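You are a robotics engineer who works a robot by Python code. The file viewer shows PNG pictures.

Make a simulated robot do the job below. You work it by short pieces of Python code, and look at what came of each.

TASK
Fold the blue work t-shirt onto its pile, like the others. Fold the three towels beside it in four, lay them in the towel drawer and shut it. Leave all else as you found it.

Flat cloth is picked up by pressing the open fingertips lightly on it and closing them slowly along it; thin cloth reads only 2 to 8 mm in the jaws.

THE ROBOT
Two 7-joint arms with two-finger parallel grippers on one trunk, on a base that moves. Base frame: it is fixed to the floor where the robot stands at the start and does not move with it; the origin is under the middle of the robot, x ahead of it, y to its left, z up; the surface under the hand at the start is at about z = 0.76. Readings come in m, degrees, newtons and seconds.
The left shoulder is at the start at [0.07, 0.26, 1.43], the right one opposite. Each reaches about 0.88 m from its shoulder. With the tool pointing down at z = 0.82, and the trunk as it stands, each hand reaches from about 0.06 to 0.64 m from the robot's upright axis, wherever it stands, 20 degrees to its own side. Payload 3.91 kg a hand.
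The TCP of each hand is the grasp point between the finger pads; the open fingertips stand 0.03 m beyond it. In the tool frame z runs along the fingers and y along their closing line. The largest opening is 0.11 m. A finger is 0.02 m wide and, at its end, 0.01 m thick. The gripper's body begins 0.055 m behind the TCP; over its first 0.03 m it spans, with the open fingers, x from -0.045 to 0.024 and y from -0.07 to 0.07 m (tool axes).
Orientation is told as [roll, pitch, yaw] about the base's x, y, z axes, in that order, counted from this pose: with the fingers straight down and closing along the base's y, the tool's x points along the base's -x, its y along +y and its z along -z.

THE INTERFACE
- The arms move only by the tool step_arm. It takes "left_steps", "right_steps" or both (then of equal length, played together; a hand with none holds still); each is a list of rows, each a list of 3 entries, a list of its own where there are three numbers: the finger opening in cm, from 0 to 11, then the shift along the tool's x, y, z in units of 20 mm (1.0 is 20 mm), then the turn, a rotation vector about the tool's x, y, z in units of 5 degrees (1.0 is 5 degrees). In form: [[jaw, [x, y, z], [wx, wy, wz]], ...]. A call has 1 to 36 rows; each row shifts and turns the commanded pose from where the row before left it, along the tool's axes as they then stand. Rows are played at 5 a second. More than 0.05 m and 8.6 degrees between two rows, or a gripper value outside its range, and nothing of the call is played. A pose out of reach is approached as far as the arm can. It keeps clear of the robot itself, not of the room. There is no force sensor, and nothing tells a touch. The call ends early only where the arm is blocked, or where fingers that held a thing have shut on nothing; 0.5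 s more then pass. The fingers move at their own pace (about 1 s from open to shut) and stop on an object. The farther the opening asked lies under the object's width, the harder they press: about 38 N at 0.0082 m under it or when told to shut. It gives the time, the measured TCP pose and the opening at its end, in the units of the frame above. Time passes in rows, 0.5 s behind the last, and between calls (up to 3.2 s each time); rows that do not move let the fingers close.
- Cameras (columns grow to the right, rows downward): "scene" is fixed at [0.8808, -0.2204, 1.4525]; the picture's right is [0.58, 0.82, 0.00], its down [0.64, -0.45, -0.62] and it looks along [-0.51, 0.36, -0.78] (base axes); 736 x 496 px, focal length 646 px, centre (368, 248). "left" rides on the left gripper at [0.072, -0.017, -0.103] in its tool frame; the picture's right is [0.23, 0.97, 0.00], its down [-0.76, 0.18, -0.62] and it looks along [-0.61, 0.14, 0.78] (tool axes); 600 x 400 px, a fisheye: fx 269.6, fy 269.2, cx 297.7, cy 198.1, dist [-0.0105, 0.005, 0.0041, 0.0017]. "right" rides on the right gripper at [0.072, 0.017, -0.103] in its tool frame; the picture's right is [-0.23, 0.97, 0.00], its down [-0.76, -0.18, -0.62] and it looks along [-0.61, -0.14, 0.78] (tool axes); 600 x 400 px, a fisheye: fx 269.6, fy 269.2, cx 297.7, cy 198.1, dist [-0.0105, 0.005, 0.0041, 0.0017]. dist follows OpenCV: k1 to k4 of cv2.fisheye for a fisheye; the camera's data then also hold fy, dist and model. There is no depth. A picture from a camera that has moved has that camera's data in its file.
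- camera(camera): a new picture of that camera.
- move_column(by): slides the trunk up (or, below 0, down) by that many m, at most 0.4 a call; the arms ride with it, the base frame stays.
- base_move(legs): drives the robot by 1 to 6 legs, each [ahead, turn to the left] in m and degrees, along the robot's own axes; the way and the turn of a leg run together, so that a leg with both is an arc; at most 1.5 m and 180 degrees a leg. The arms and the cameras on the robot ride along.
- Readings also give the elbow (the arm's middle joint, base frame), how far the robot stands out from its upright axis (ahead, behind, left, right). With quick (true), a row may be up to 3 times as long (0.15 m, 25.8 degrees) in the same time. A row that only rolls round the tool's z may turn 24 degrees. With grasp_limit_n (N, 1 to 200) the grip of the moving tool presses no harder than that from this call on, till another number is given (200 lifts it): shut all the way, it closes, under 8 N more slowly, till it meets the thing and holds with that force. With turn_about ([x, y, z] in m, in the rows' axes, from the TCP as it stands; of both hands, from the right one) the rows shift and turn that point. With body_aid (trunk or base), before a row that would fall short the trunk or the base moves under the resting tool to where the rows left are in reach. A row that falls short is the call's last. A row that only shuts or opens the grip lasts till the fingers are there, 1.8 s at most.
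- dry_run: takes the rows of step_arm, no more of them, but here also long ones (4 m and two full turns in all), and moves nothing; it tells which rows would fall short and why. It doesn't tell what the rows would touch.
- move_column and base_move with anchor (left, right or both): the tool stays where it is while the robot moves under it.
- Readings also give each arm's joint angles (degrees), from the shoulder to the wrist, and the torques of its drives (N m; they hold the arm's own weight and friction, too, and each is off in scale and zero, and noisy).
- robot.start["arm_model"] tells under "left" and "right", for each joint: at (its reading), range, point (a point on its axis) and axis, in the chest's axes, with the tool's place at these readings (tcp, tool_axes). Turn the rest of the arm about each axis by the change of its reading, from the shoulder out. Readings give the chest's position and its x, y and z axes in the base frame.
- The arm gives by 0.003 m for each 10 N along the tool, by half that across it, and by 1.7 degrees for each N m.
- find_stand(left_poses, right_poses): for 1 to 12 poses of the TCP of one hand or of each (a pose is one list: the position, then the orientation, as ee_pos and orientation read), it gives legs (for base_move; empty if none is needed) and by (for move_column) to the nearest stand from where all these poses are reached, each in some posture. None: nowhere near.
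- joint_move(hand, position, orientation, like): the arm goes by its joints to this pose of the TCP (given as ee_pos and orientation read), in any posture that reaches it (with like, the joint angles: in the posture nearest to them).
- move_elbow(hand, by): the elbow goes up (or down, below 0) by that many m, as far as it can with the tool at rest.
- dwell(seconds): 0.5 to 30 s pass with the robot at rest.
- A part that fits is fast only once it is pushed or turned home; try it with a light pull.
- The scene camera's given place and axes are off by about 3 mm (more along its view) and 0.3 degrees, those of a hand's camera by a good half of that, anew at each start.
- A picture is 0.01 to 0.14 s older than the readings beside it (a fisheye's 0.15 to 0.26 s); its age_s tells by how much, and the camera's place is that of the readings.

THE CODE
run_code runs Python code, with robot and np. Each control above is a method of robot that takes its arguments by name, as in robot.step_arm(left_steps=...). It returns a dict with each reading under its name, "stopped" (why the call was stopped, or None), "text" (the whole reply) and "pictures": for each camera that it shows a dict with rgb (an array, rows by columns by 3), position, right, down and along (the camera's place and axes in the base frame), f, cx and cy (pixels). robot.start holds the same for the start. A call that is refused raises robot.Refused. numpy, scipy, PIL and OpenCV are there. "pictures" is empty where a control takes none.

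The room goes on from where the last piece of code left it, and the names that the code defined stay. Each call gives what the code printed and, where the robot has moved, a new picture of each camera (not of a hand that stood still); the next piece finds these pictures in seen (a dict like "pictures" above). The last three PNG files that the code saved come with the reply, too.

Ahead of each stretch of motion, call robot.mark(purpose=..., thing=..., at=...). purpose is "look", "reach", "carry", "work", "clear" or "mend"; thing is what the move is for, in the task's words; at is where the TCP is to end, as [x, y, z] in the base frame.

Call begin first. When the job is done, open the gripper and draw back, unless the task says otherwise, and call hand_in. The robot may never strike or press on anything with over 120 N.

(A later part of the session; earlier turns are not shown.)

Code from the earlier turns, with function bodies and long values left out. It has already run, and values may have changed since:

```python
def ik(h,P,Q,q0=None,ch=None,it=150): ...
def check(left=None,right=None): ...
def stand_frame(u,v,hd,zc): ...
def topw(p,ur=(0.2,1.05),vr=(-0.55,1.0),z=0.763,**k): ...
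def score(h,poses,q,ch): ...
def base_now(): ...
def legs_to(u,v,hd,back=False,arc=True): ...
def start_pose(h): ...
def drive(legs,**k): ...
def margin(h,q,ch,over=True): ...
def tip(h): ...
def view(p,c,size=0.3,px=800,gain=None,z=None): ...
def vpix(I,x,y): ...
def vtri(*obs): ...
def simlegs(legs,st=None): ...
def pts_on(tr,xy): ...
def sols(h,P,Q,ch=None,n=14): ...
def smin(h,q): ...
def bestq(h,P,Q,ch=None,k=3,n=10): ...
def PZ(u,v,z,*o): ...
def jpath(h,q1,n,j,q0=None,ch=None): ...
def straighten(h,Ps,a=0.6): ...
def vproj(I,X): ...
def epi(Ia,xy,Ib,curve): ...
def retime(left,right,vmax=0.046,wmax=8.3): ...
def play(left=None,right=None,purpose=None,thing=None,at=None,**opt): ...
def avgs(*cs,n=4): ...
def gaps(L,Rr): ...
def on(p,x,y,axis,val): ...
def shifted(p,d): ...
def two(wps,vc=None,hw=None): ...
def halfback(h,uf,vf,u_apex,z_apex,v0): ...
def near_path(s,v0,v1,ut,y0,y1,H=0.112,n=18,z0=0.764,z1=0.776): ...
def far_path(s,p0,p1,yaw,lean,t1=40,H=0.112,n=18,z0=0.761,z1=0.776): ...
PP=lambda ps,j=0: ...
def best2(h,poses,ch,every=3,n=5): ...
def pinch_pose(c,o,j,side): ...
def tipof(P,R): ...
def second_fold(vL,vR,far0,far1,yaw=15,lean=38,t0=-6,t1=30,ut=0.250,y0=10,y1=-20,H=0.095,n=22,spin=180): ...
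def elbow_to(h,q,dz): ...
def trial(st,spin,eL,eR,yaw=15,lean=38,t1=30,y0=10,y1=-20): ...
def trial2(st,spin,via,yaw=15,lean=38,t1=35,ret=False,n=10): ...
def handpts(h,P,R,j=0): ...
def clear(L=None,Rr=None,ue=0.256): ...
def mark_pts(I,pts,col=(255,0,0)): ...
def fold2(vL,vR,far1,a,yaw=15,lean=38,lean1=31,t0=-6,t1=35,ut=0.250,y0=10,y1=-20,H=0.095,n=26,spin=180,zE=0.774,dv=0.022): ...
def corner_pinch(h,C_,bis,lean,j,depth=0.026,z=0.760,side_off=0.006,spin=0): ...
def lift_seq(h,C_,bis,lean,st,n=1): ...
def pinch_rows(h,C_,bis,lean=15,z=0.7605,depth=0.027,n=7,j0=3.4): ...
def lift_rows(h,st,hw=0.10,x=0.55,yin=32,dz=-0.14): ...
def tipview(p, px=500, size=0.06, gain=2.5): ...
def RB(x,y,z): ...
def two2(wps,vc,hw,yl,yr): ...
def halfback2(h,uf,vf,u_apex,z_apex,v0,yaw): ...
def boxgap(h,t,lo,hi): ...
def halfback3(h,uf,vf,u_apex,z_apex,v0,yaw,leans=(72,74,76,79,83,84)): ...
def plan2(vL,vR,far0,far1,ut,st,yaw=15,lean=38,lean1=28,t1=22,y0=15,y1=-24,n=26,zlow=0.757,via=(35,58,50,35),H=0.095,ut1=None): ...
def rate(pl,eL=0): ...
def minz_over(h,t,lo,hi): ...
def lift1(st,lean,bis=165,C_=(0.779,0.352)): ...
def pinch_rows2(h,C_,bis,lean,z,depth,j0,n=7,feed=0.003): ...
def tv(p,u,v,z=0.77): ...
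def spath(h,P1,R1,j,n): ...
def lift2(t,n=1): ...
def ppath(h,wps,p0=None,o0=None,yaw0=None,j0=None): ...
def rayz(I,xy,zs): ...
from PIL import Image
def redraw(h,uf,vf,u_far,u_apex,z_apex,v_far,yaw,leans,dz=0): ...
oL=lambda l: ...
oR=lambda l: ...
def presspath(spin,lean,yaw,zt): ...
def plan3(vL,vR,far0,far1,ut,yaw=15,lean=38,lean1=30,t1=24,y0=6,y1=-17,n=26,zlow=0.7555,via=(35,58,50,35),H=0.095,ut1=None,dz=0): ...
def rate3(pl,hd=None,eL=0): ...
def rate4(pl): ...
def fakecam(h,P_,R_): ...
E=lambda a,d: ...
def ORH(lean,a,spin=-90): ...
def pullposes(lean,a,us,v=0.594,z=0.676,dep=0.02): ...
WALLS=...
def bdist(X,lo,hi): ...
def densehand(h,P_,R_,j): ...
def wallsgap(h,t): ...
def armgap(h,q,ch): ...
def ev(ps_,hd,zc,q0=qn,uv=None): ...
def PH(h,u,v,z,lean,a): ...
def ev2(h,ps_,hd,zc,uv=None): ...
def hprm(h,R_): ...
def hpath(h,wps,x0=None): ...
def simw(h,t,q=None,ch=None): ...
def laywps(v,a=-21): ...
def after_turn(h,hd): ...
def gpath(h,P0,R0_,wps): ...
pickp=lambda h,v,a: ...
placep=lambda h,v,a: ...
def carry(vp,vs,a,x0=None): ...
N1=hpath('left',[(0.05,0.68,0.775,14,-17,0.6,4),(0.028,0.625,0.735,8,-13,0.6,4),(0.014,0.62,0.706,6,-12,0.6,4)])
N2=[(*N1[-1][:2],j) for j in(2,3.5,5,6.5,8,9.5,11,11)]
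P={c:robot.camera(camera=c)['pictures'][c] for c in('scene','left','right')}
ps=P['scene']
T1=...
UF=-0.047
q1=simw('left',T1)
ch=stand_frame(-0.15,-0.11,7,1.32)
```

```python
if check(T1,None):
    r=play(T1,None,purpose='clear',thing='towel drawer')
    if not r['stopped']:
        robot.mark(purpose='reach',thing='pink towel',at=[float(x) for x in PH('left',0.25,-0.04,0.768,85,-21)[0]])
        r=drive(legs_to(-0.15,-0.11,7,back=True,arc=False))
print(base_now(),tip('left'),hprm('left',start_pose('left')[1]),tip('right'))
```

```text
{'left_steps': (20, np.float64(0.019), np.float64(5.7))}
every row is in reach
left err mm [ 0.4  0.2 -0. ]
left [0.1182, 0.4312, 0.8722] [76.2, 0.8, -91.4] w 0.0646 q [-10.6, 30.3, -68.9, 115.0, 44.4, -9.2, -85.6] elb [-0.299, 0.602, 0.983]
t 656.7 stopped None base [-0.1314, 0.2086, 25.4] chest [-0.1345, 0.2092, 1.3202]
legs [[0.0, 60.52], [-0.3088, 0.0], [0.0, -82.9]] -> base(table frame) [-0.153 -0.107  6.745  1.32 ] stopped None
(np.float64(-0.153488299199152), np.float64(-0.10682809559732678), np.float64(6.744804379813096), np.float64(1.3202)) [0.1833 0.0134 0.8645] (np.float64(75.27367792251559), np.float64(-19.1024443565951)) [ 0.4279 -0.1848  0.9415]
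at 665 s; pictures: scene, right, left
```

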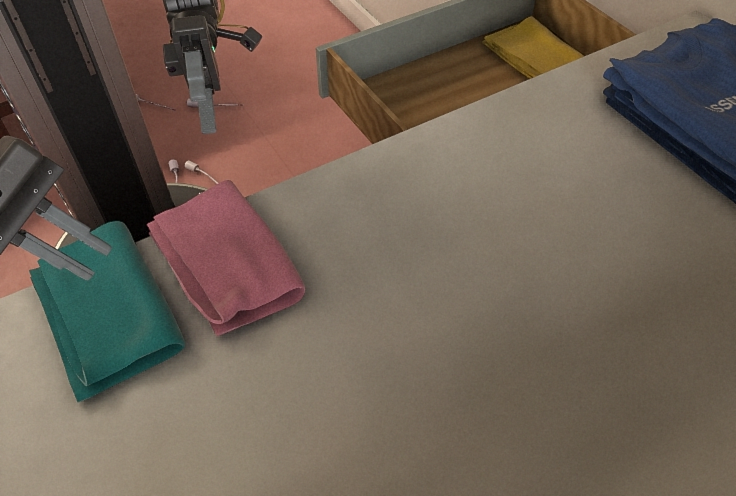

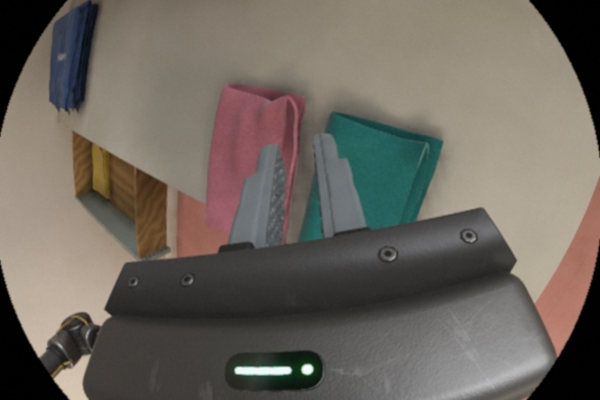

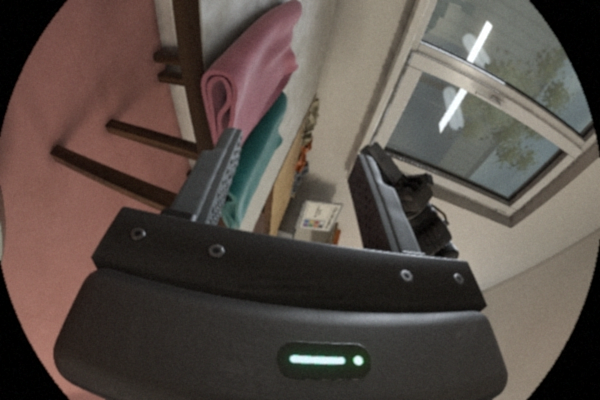

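```python
SZ={c:seen[c] for c in seen}
L2=hpath('left',[(0.186,-0.012,0.80,82,-21,6.2,5),(0.198,-0.018,0.769,85,-21,6.2,4)])
simw('left',L2)
if check(L2,None): r=play(L2,None,purpose='reach',thing='pink towel')
P={c:robot.camera(camera=c)['pictures'][c] for c in('scene','left','right')}
PL=P['left'];Image.fromarray(PL['rgb'][0:260,140:430]).resize((1160,1040),Image.LANCZOS).save('a.png')
I=view(SZ['left'],(0.24,-0.02,0.775),0.14,800);J=view(PL,(0.24,-0.02,0.775),0.14,800)
Image.fromarray(np.hstack([np.array(I),np.array(J)])).save('b.png')
topw(P['scene'],ur=(0.17,0.5),vr=(-0.32,0.1),res=0.0004,grid=0.05,z=0.775).save('c.png')
```

```text
left 24.3 wrcol@4/9 wall 0.601 arm 0.144 body 0.129 w5@8 finger 0.0571 w5@8 [ -8.  18. -68.  81.  44.  17. -69.]
{'left_steps': (9, np.float64(0.0173), np.float64(5.5))}
every row is in reach
left err mm [-0.3  0.4  0.3]
left [0.1688, -0.0193, 0.7717] [85.4, -1.8, -115.1] w 0.0616 q [-8.1, 18.4, -67.1, 81.1, 42.8, 17.5, -69.3] elb [-0.147, 0.258, 0.954]
t 667.4 stopped None base [-0.1605, -0.0946, 2.7] chest [-0.1609, -0.0958, 1.3202]
at 667 s; pictures: scene, left, a.png, b.png, c.png
```

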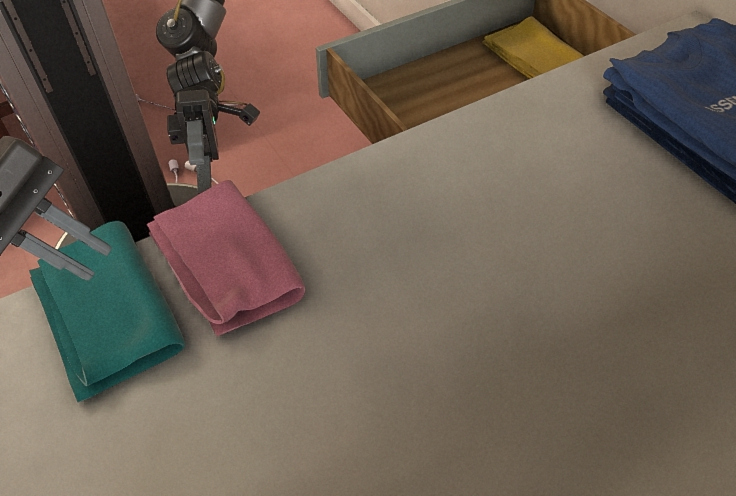

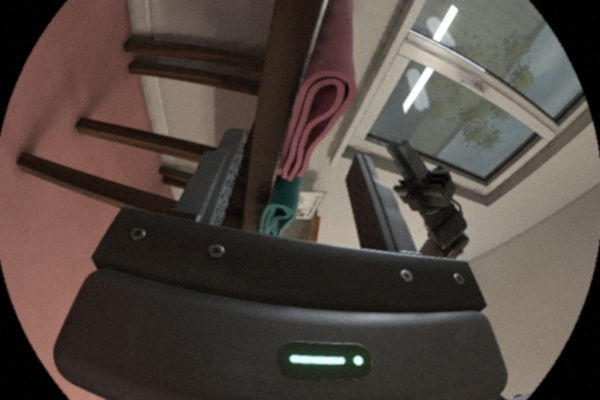

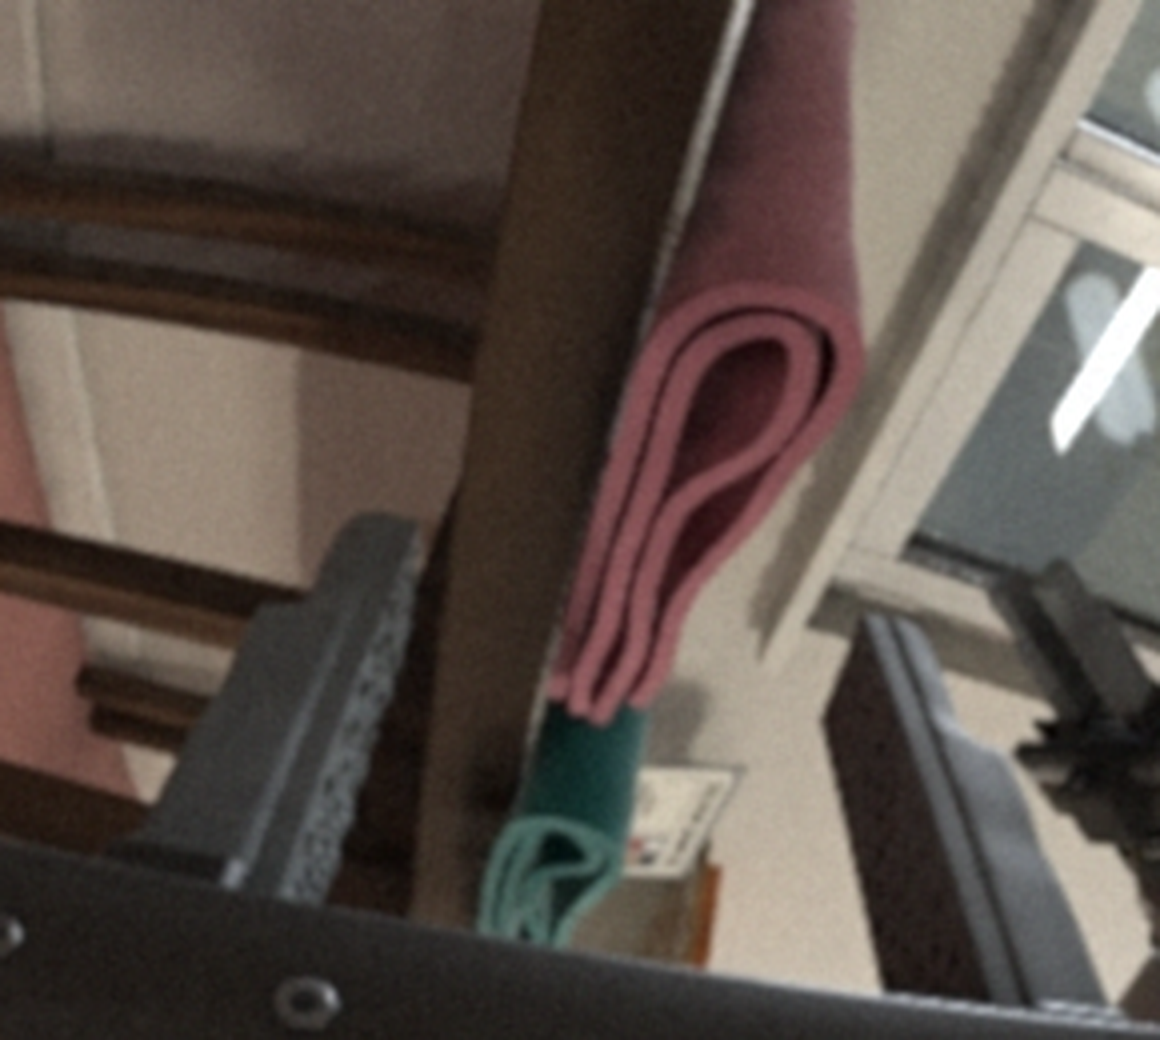

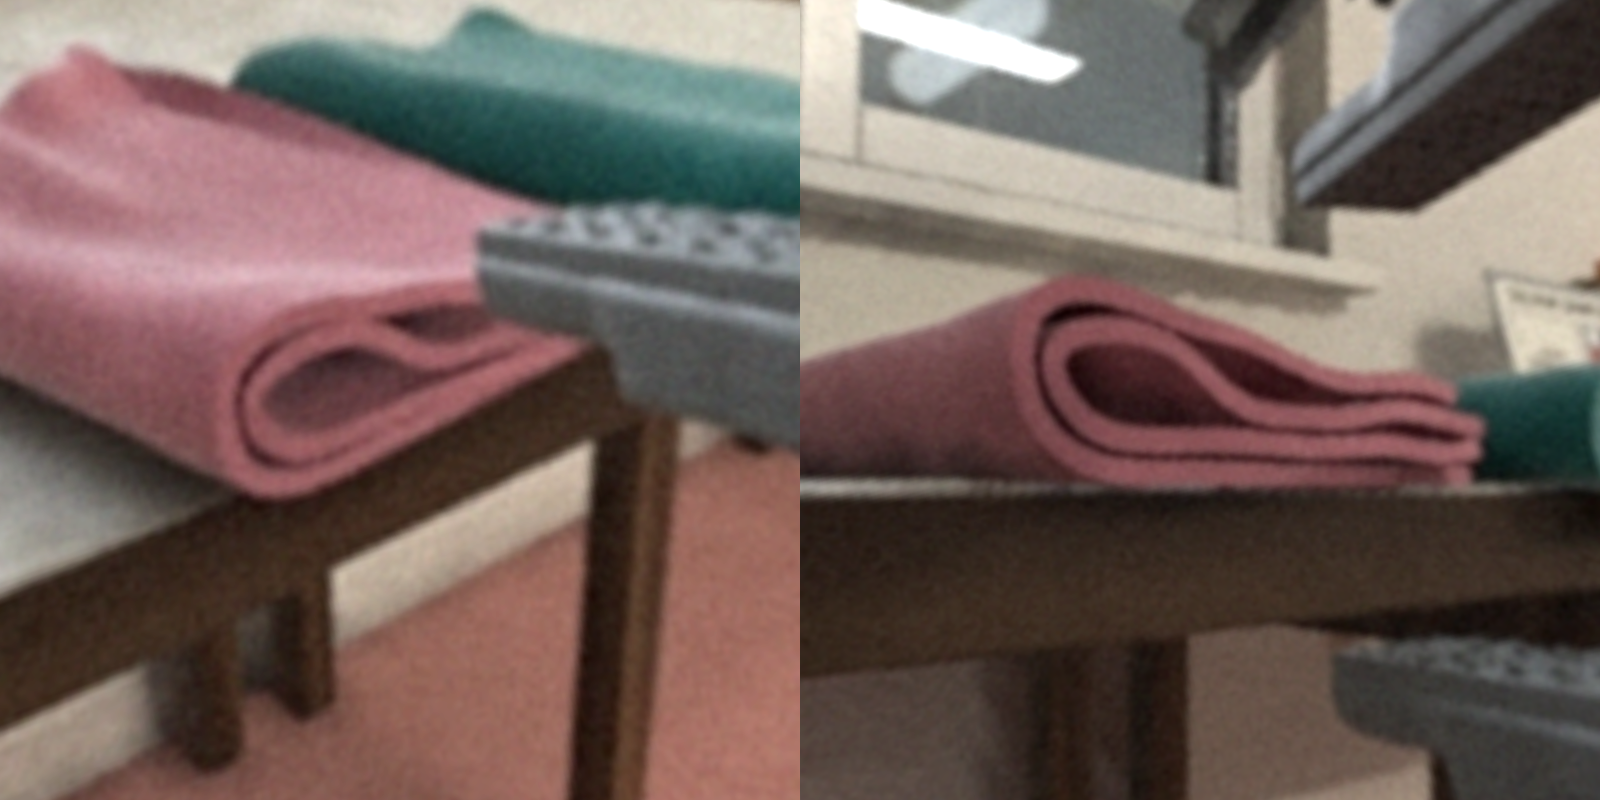

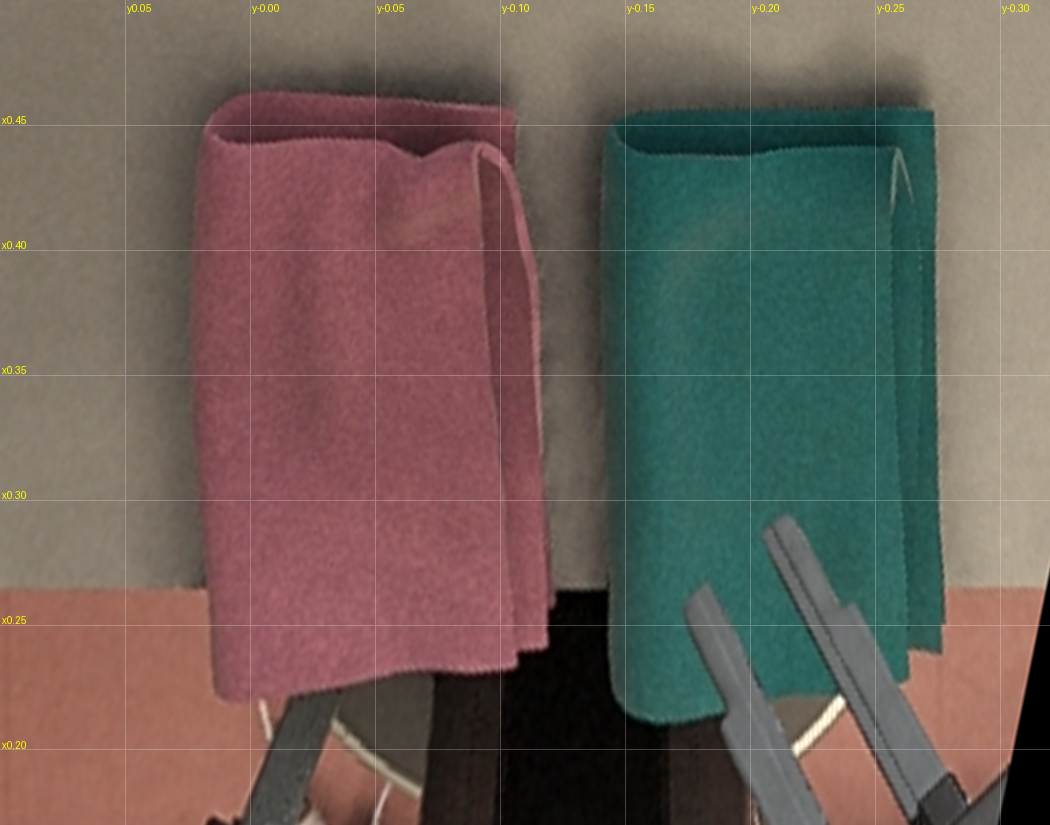

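```python
print('spine',vtri((I,217,420),(J,212,352)),'inner',vtri((I,263,410),(J,263,362)))
for x,y in((60,572),(200,512),(590,347)):print('edge',on(*vpix(I,x,y),2,0.76),end=' ')
print()
for x,y in((10,672),(300,655),(700,598)):print('under edge',on(*vpix(J,x,y),2,0.73),end=' ')
print()
for x,y in((275,497),(380,468),(480,413),(570,356)):print('bottom layer',on(*vpix(I,x,y),2,0.761),end=' ')
print()
bot=[(275,492),(380,462),(480,408),(570,352)]
for xy in((330,478),(450,474),(560,476),(640,476)):print('epi',epi(J,xy,I,bot))
topc=[(260,330),(330,305),(400,293),(470,290)]
for xy in((290,285),(380,315),(470,355)):print('top',epi(J,xy,I,topc))
```

```text
spine (array([0.2456, 0.0145, 0.7811]), array([0.0003, 0.0003])) inner (array([0.2449, 0.0056, 0.7801]), array([0.0004, 0.0004]))
edge [0.254 0.041 0.76 ] edge [0.254 0.014 0.76 ] edge [ 0.253 -0.089  0.76 ] 
under edge [0.272 0.035 0.73 ] under edge [ 0.256 -0.01   0.73 ] under edge [ 0.263 -0.143  0.73 ] 
bottom layer [0.248 0.002 0.761] bottom layer [ 0.243 -0.018  0.761] bottom layer [ 0.246 -0.047  0.761] bottom layer [ 0.251 -0.08   0.761] 
epi (array([ 0.2463, -0.0095,  0.7612]), array([0.0001, 0.0001]))
epi (array([ 0.245 , -0.0368,  0.762 ]), array([0.0002, 0.0002]))
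epi (array([ 0.2503, -0.0733,  0.7617]), array([0.0002, 0.0002]))
epi (array([ 0.2449, -0.083 ,  0.7622]), array([0.0067, 0.0067]))
top (array([ 0.2462, -0.001 ,  0.7939]), array([0.    , 0.0001]))
top (array([ 0.2485, -0.0225,  0.7912]), array([0.0001, 0.0001]))
top (array([ 0.2495, -0.0464,  0.7857]), array([0.0001, 0.0001]))
at 667 s; pictures: none, as the robot has not moved
```

```python
WALLS[5]=([0.254,-0.5,0.73],[1,0.97,0.76])
ln=75;jw=8.4;n_=np.array([np.cos(np.radians(ln)),np.sin(np.radians(ln))])
cQ=lambda u,z:(u-jw/200*n_[0],z-jw/200*n_[1])
vq=-0.045
c1=cQ(0.283,0.800);c2=cQ(0.284,0.7695);c3=cQ(0.259,0.7695)
La=hpath('left',[(0.225,-0.03,0.762,80,-21,jw,3),(c1[0]-0.004,vq+0.002,c1[1],ln,-21,jw,4),(c2[0],vq,c2[1],ln,-21,jw,5)])
simw('left',La);print(c1,c2,c3)
Lb=hpath('left',[(c3[0],vq,c3[1],ln,-21,jw,6)],[c2[0],vq,c2[1],ln,-21]);print(wallsgap('left',Lb))
if check(La+Lb,None):
    r=play(La,None,purpose='reach',thing='pink towel');e=tip('left')[2]-c2[1];print('give',e)
    if 0.0008<e<0.006: r=play(Lb,None)
P={c:robot.camera(camera=c)['pictures'][c] for c in('scene','left','right')}
PL=P['left'];Image.fromarray(PL['rgb'][0:260,140:430]).resize((1160,1040),Image.LANCZOS).save('a.png')
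topw(P['scene'],ur=(0.17,0.5),vr=(-0.32,0.1),res=0.0004,grid=0.05,z=0.775).save('c.png')
```

```text
left 27.4 wrcol@0/12 wall 0.666 arm 0.119 body 0.045 w5@11 finger 0.0086 w5@11 [  0.  12. -65.  73.  34.   6. -64.]
(np.float64(0.2721296001056941), np.float64(0.7594311152958592)) (np.float64(0.2731296001056941), np.float64(0.7289311152958591)) (np.float64(0.24812960010569413), np.float64(0.7289311152958591))
body 0.049 w5@0 finger 0.0086 w5@0
{'left_steps': (18, np.float64(0.0144), np.float64(1.8))}
every row is in reach
left err mm [-0.1 -0.2  2.1]
left [0.2428, -0.0524, 0.7383] [76.6, -5.3, -114.4] w 0.0844 q [0.1, 11.9, -64.0, 72.6, 33.8, 6.9, -64.4] elb [-0.091, 0.218, 0.944]
t 670.2 stopped None base [-0.1605, -0.0946, 2.7] chest [-0.1614, -0.0958, 1.3203]
give 0.0024461713662918827
left err mm [1.1 0.2 1.7]
left [0.2191, -0.0501, 0.7379] [76.6, -5.2, -114.4] w 0.0844 q [-2.5, 12.8, -64.6, 74.7, 35.3, 7.6, -65.7] elb [-0.108, 0.224, 0.945]
t 671.9 stopped None base [-0.1605, -0.0946, 2.7] chest [-0.1612, -0.0958, 1.3202]
at 672 s; pictures: scene, left, a.png, c.png
```

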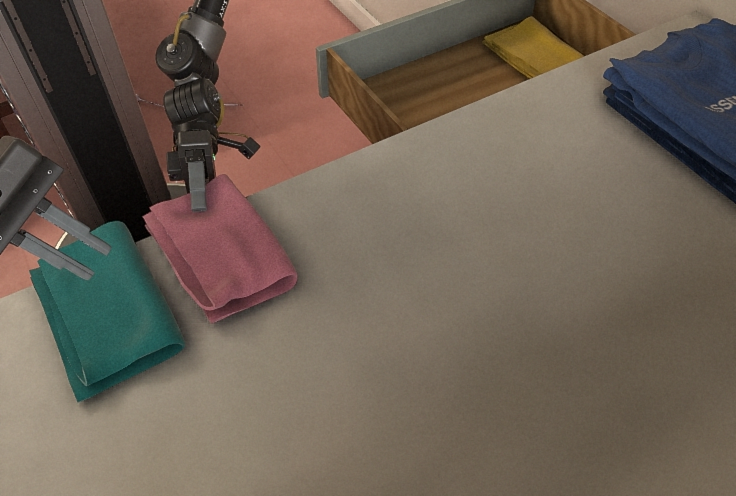

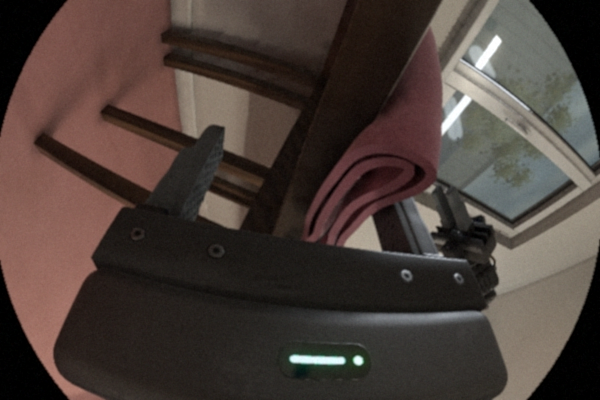

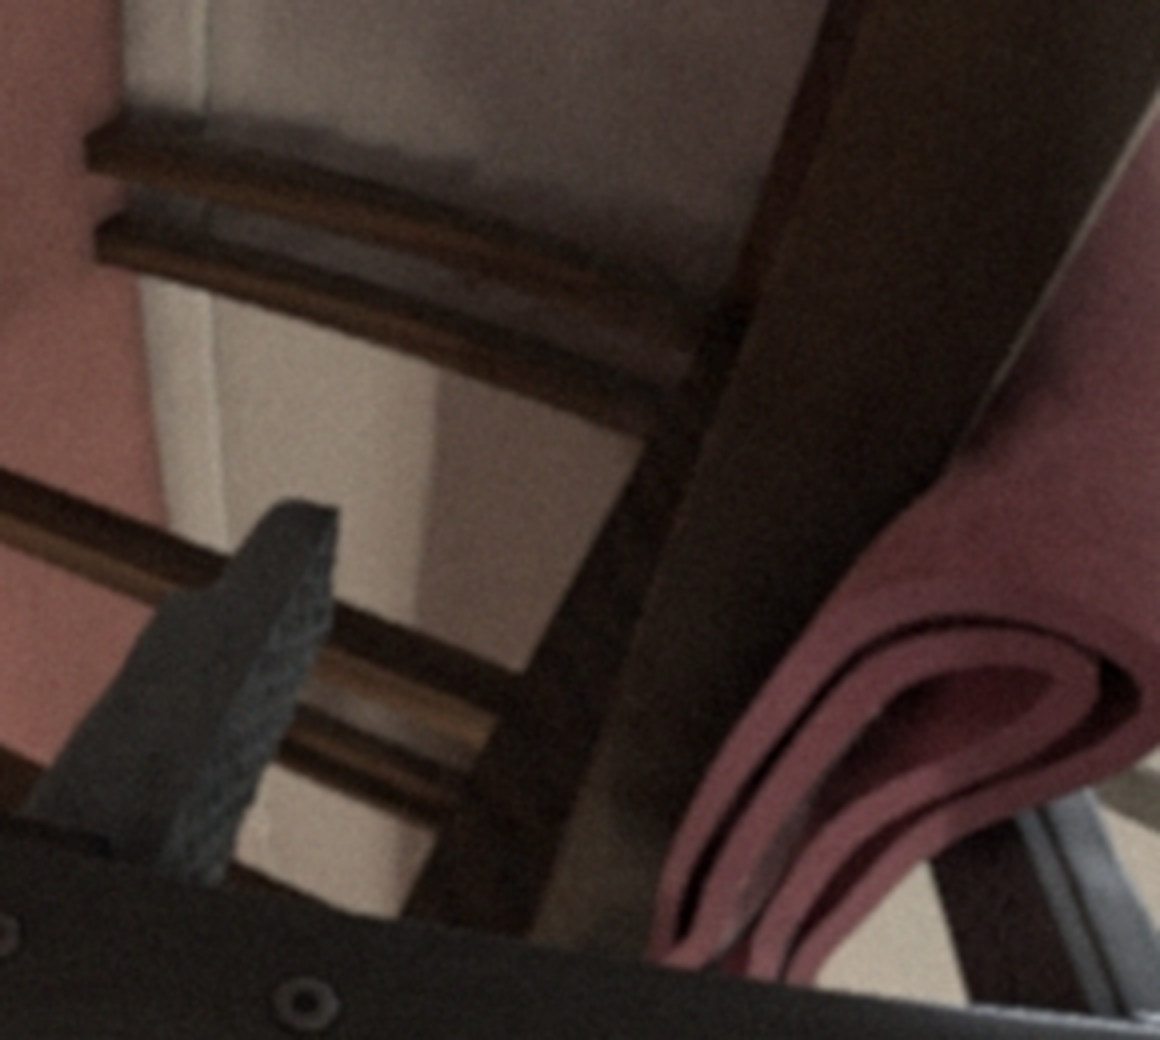

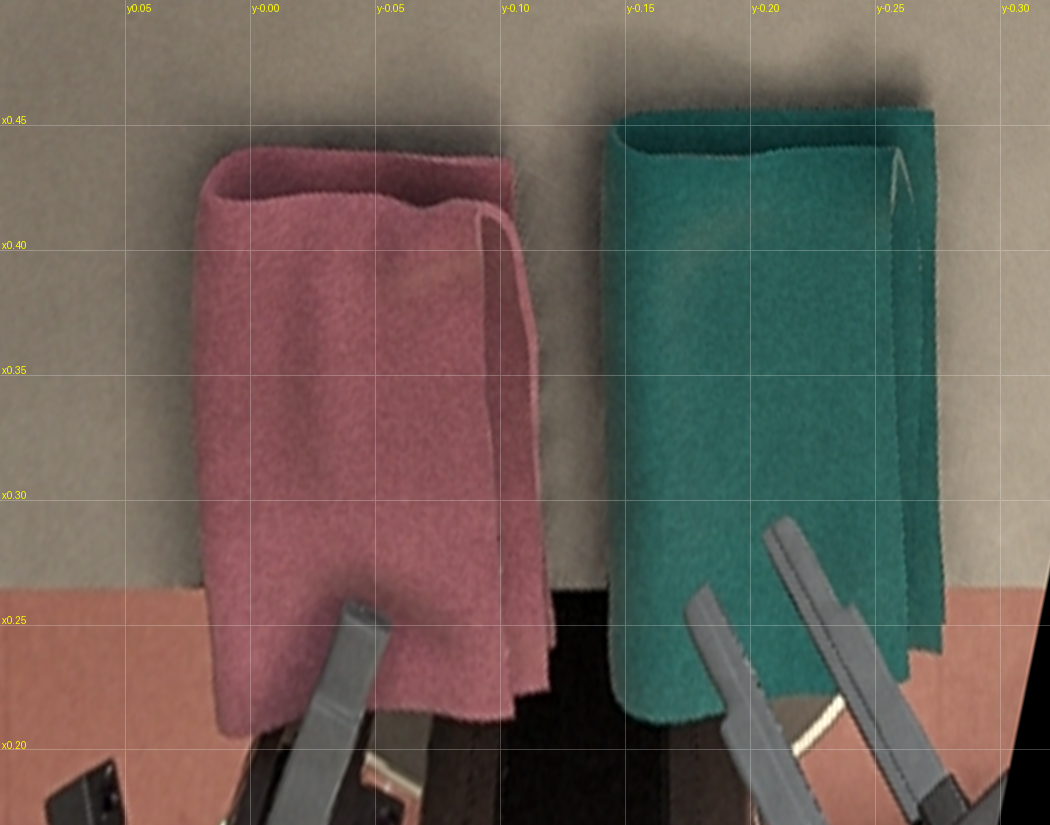

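```python
vp=-0.044
L3=hpath('left',[(0.2478,vp,0.748,80,-21,6.5,3),(0.2482,vp,0.762,84,-21,3.5,3),(0.2485,vp,0.7665,85,-21,0,4)])
simw('left',L3)
if check(L3,None): r=play(L3,None,purpose='reach',thing='pink towel')
P={c:robot.camera(camera=c)['pictures'][c] for c in('scene','left','right')}
PL=P['left'];Image.fromarray(PL['rgb'][0:260,140:430]).resize((1160,1040),Image.LANCZOS).save('a.png')
```

```text
left 29.0 j2@5/10 wall 0.693 arm 0.146 body 0.072 w5@0 finger 0.0028 w5@9 [ -3.  13. -66.  75.  40.  16. -69.]
{'left_steps': (10, np.float64(0.0061), np.float64(1.8))}
every row is in reach
left err mm [0.  0.  0.4]
left [0.2176, -0.0493, 0.7693] [85.2, -2.1, -115.0] w 0.0106 q [-2.5, 13.3, -66.9, 75.5, 40.9, 14.7, -67.8] elb [-0.11, 0.226, 0.946]
t 674.6 stopped None base [-0.1605, -0.0946, 2.7] chest [-0.1609, -0.0958, 1.3205]
at 675 s; pictures: scene, left, a.png
```

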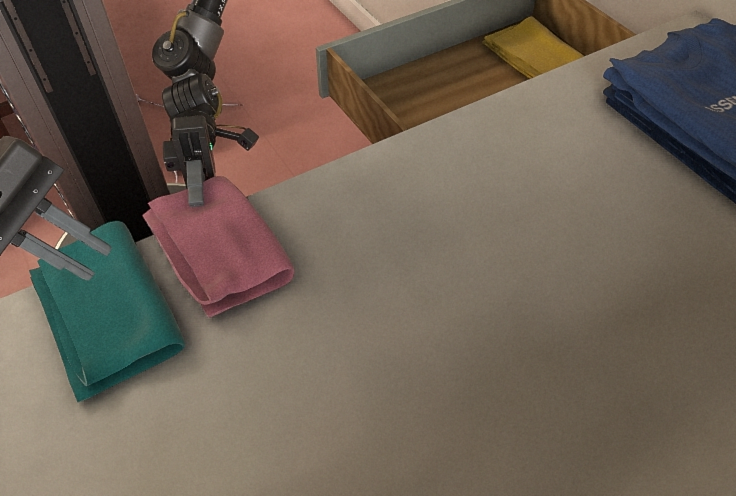

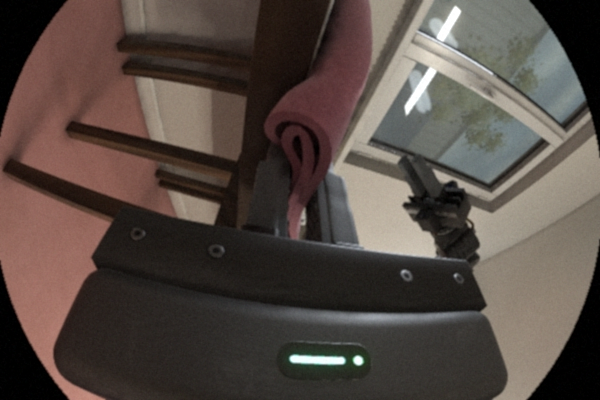

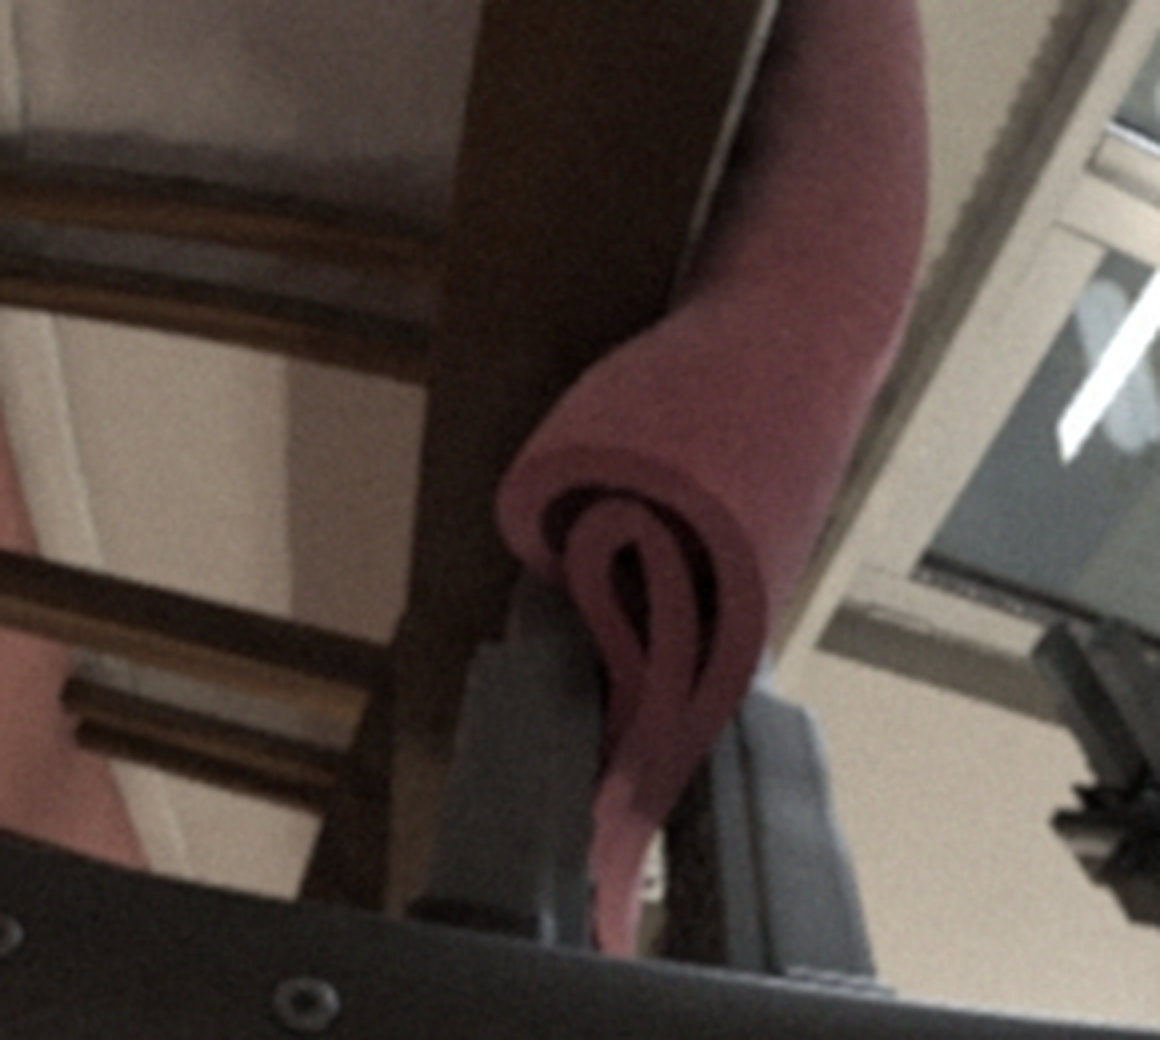

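```python
vs=0.597;a_=-21
C=hpath('left',[(0.25,vp+0.002,0.815,80,a_,0,4),(0.258,vp+0.035,0.885,73,a_,0,6),(0.255,vp+0.14,0.93,68,a_,0,7),(0.205,0.36,0.945,64,a_,0,12),(0.175,vs-0.05,0.925,56,a_,0,9),(0.183,vs,0.875,44,a_,0,6),(0.205,vs,0.84,34,a_,0,4)])
simw('left',C)
L,_=retime(C,None)
if check(L[:36],None): r=play(C,None,purpose='carry',thing='pink towel')
P={c:robot.camera(camera=c)['pictures'][c] for c in('scene','left','right')}
ps,PR,PL=P['scene'],P['right'],P['left']
I=view(PR,(0.17,0.58,0.74),0.44,900)
Image.fromarray(np.hstack([np.array(I),np.array(Image.fromarray(ps['rgb'][0:200,400:600]).resize((900,900),Image.LANCZOS))])).save('a.png')
```

```text
left 15.2 j4@18/48 wall 0.234 arm 0.151 body 0.078 w5@0 finger 0.0089 w5@0 [ 33.  73. -69.  53. -30.  42. -24.]
{'left_steps': (36, np.float64(0.0242), np.float64(1.3))}
every row is in reach
left err mm [-0.2  1.   0.8]
left [0.2217, 0.2419, 0.9544] [67.3, -8.5, -113.5] w 0.0095 q [-2.5, 72.4, -57.4, 126.1, 26.8, -13.1, -36.6] elb [-0.108, 0.52, 1.181]
t 680.0 stopped None base [-0.1605, -0.0946, 2.7] chest [-0.1609, -0.0954, 1.3206]
left err mm [ 0.8  0.5 -0.7]
left [0.2341, 0.5928, 0.8625] [35.7, -17.4, -106.1] w 0.0095 q [32.3, 73.0, -67.2, 52.2, -31.9, 41.5, -24.8] elb [-0.035, 0.524, 1.211]
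t 685.9 stopped None base [-0.1605, -0.0946, 2.7] chest [-0.1604, -0.0953, 1.3207]
at 686 s; pictures: scene, left, a.png
```

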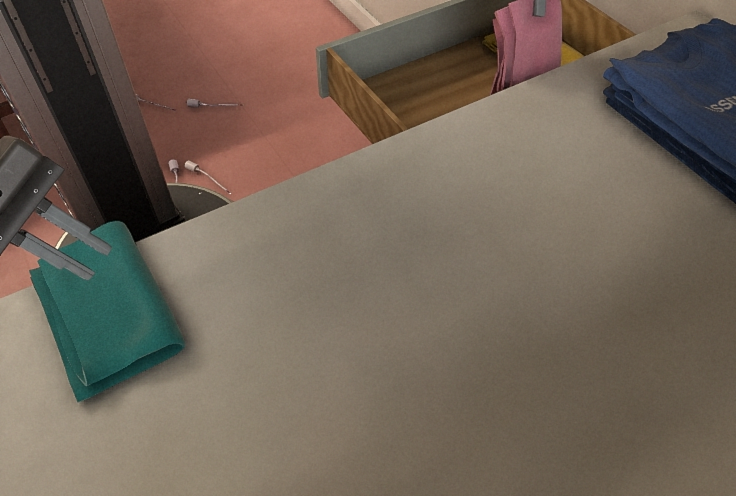

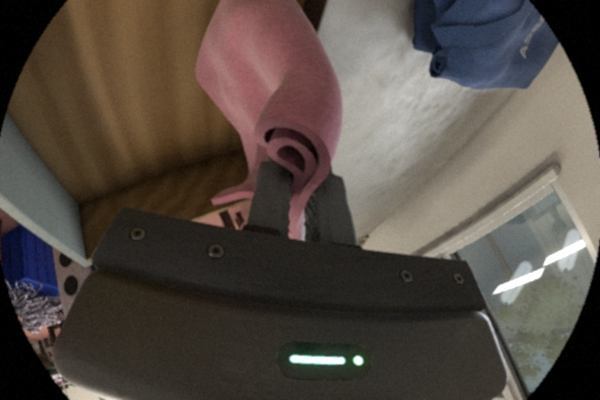

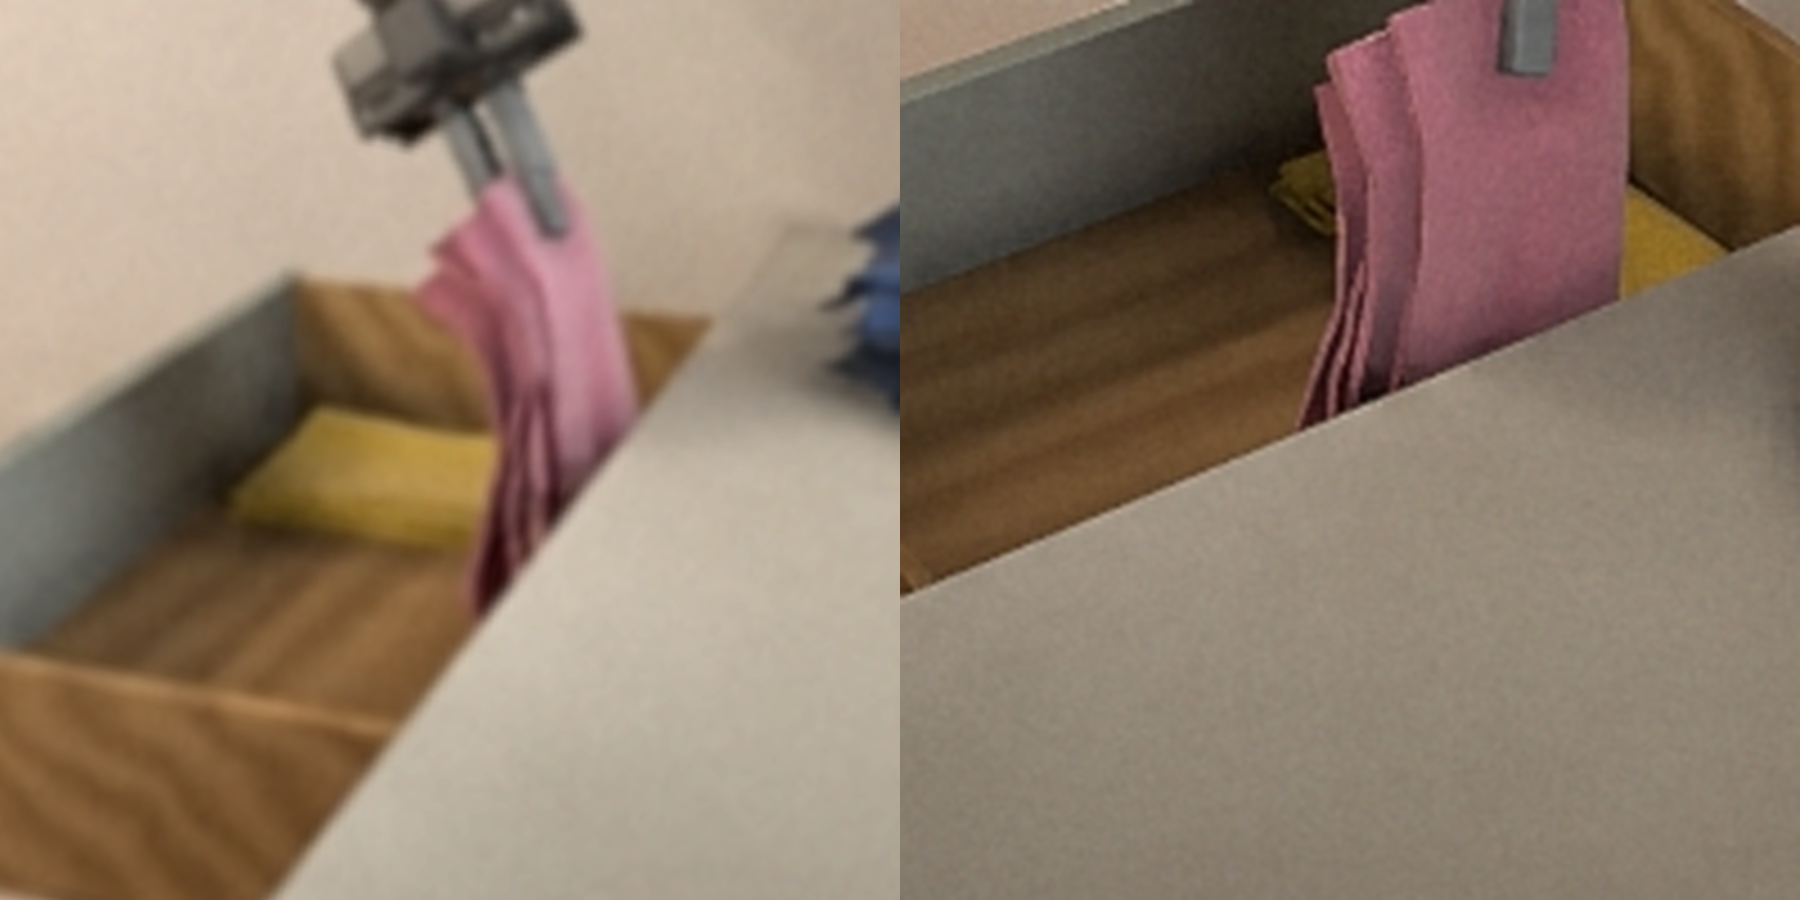

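```python
print(on(PL,196,75,2,0.655),on(PL,196,75,2,0.645))
L6=hpath('left',[(0.212,vs,0.815,31,a_,0,4),(0.178,vs,0.801,31,a_,0,3),(0.130,vs,0.781,30,a_,0,4),(0.090,vs,0.753,27,a_,0,4),(0.064,vs,0.722,23,a_,0,4),(0.048,vs,0.697,20,a_,0,4)])
simw('left',L6)
if check(L6,None): r=play(L6,None,purpose='carry',thing='pink towel')
P={c:robot.camera(camera=c)['pictures'][c] for c in('scene','left','right')}
ps,PR,PL=P['scene'],P['right'],P['left']
I=view(PR,(0.12,0.58,0.68),0.44,900)
Image.fromarray(np.hstack([np.array(I),np.array(Image.fromarray(ps['rgb'][0:200,400:600]).resize((900,900),Image.LANCZOS))])).save('a.png')
```

```text
[0.193 0.533 0.655] [0.195 0.526 0.645]
left 14.4 j4@22/23 wall 0.234 arm 0.099 body 0.009 w0@22 finger 0.0572 w4@22 [ 20.  60. -78.  26. -24.  54. -27.]
{'left_steps': (23, np.float64(0.0147), np.float64(1.1))}
every row is in reach
left err mm [ 0.5  0.3 -0.6]
left [0.0833, 0.6036, 0.7227] [21.3, -19.9, -101.6] w 0.0095 q [20.3, 59.1, -79.2, 25.0, -23.6, 55.0, -26.7] elb [-0.035, 0.48, 1.116]
t 693.4 stopped None base [-0.1605, -0.0946, 2.7] chest [-0.1608, -0.0954, 1.3207]
at 694 s; pictures: scene, left, a.png
```

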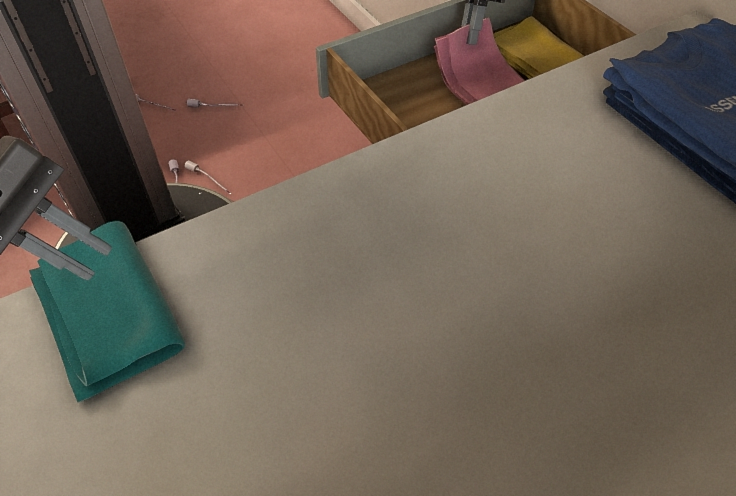

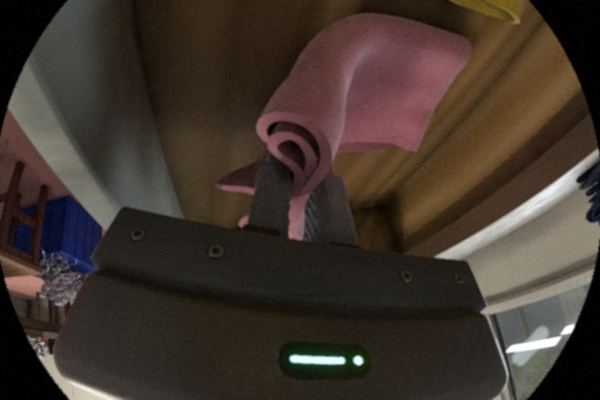

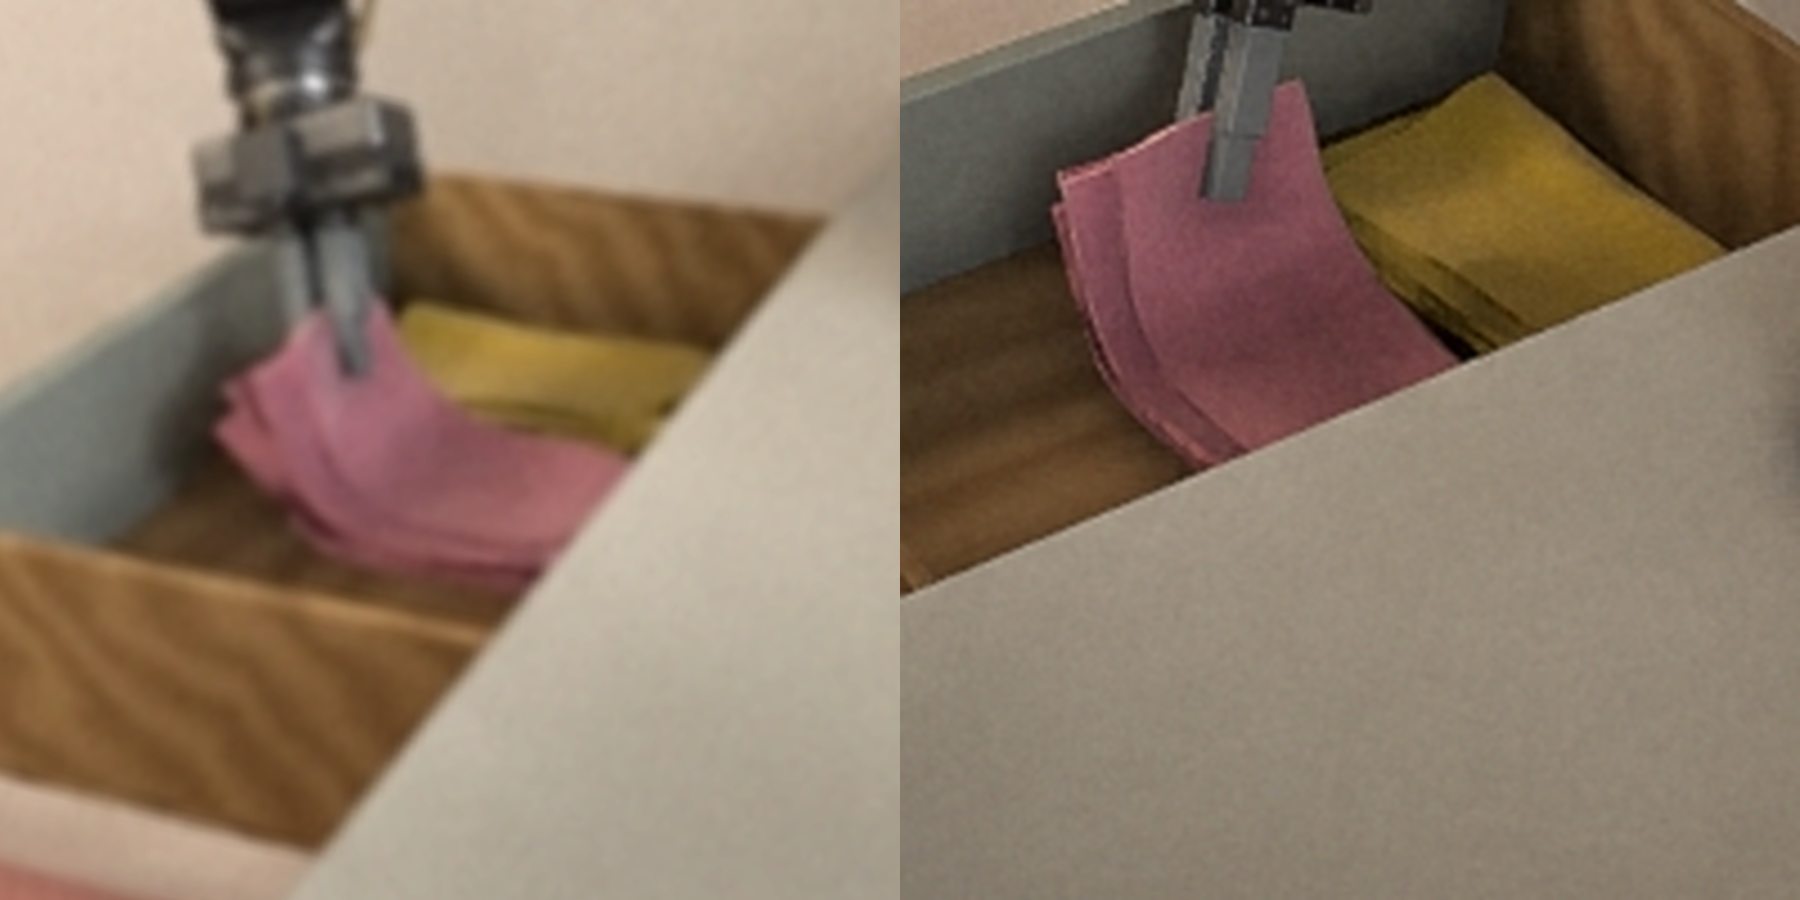

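```python
Lb=hpath('left',[(0.048,vs,0.697,20,a_,3.2,3),(0.042,vs+0.004,0.727,19,a_,3.2,3),(0.040,vs,0.778,21,a_,3.2,4)])
Lc=hpath('left',[(0.085,0.44,0.845,46,a_,6.4,8),(0.175,0.10,0.85,72,a_,6.4,12),(0.188,-0.14,0.80,82,a_,6.4,9),(0.196,-0.183,0.768,85,a_,6.4,5)],[0.040,vs,0.778,21,a_])
simw('left',Lb+Lc);print(boxgap('left',Lc,[0.218,-0.28,0.745],[0.46,-0.135,0.80]));clear(Lc,[(*start_pose('right'),1.8)])
r=play(Lb,None,purpose='clear',thing='pink towel')
PLp=robot.camera(camera='left')['pictures']['left'];Image.fromarray(np.clip(PLp['rgb']*1.6,0,255).astype('u1')).resize((1200,800),Image.LANCZOS).save('b.png')
if check(Lc,None): r=play(Lc,None,purpose='reach',thing='teal towel')
P={c:robot.camera(camera=c)['pictures'][c] for c in('scene','left','right')}
PL=P['left'];Image.fromarray(PL['rgb'][0:260,140:430]).resize((1160,1040),Image.LANCZOS).save('a.png')
```

```text
left 7.2 elbcol@43/44 wall 0.230 arm 0.098 body 0.009 w0@0 finger 0.0438 w0@0 [ -9.  -5. -67.  63.  42.  22. -79.]
(np.float64(0.016), 33)
left body-table 0.131 @ 33 finger-table 0.0592 @ 33
right body-table 0.208 @ 0 finger-table 0.1707 @ 0
hand-hand 0.226 @ 27
left err mm [ 0.4 -0.   0.8]
left [0.0748, 0.6039, 0.8049] [22.3, -19.4, -101.8] w 0.0315 q [5.9, 78.2, -60.9, 57.8, -23.0, 41.9, -21.6] elb [-0.094, 0.533, 1.219]
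t 696.5 stopped None base [-0.1605, -0.0946, 2.7] chest [-0.1609, -0.0956, 1.3207]
{'left_steps': (34, np.float64(0.0319), np.float64(3.5))}
every row is in reach
left err mm [ 0.6 -0.3  0.6]
left [0.1556, -0.1844, 0.771] [85.3, -2.0, -115.2] w 0.0635 q [-8.7, -4.4, -67.3, 63.5, 42.7, 21.2, -78.3] elb [-0.145, 0.108, 0.948]
t 703.7 stopped None base [-0.1605, -0.0946, 2.7] chest [-0.1608, -0.0963, 1.3201]
at 704 s; pictures: scene, left, b.png, a.png
```

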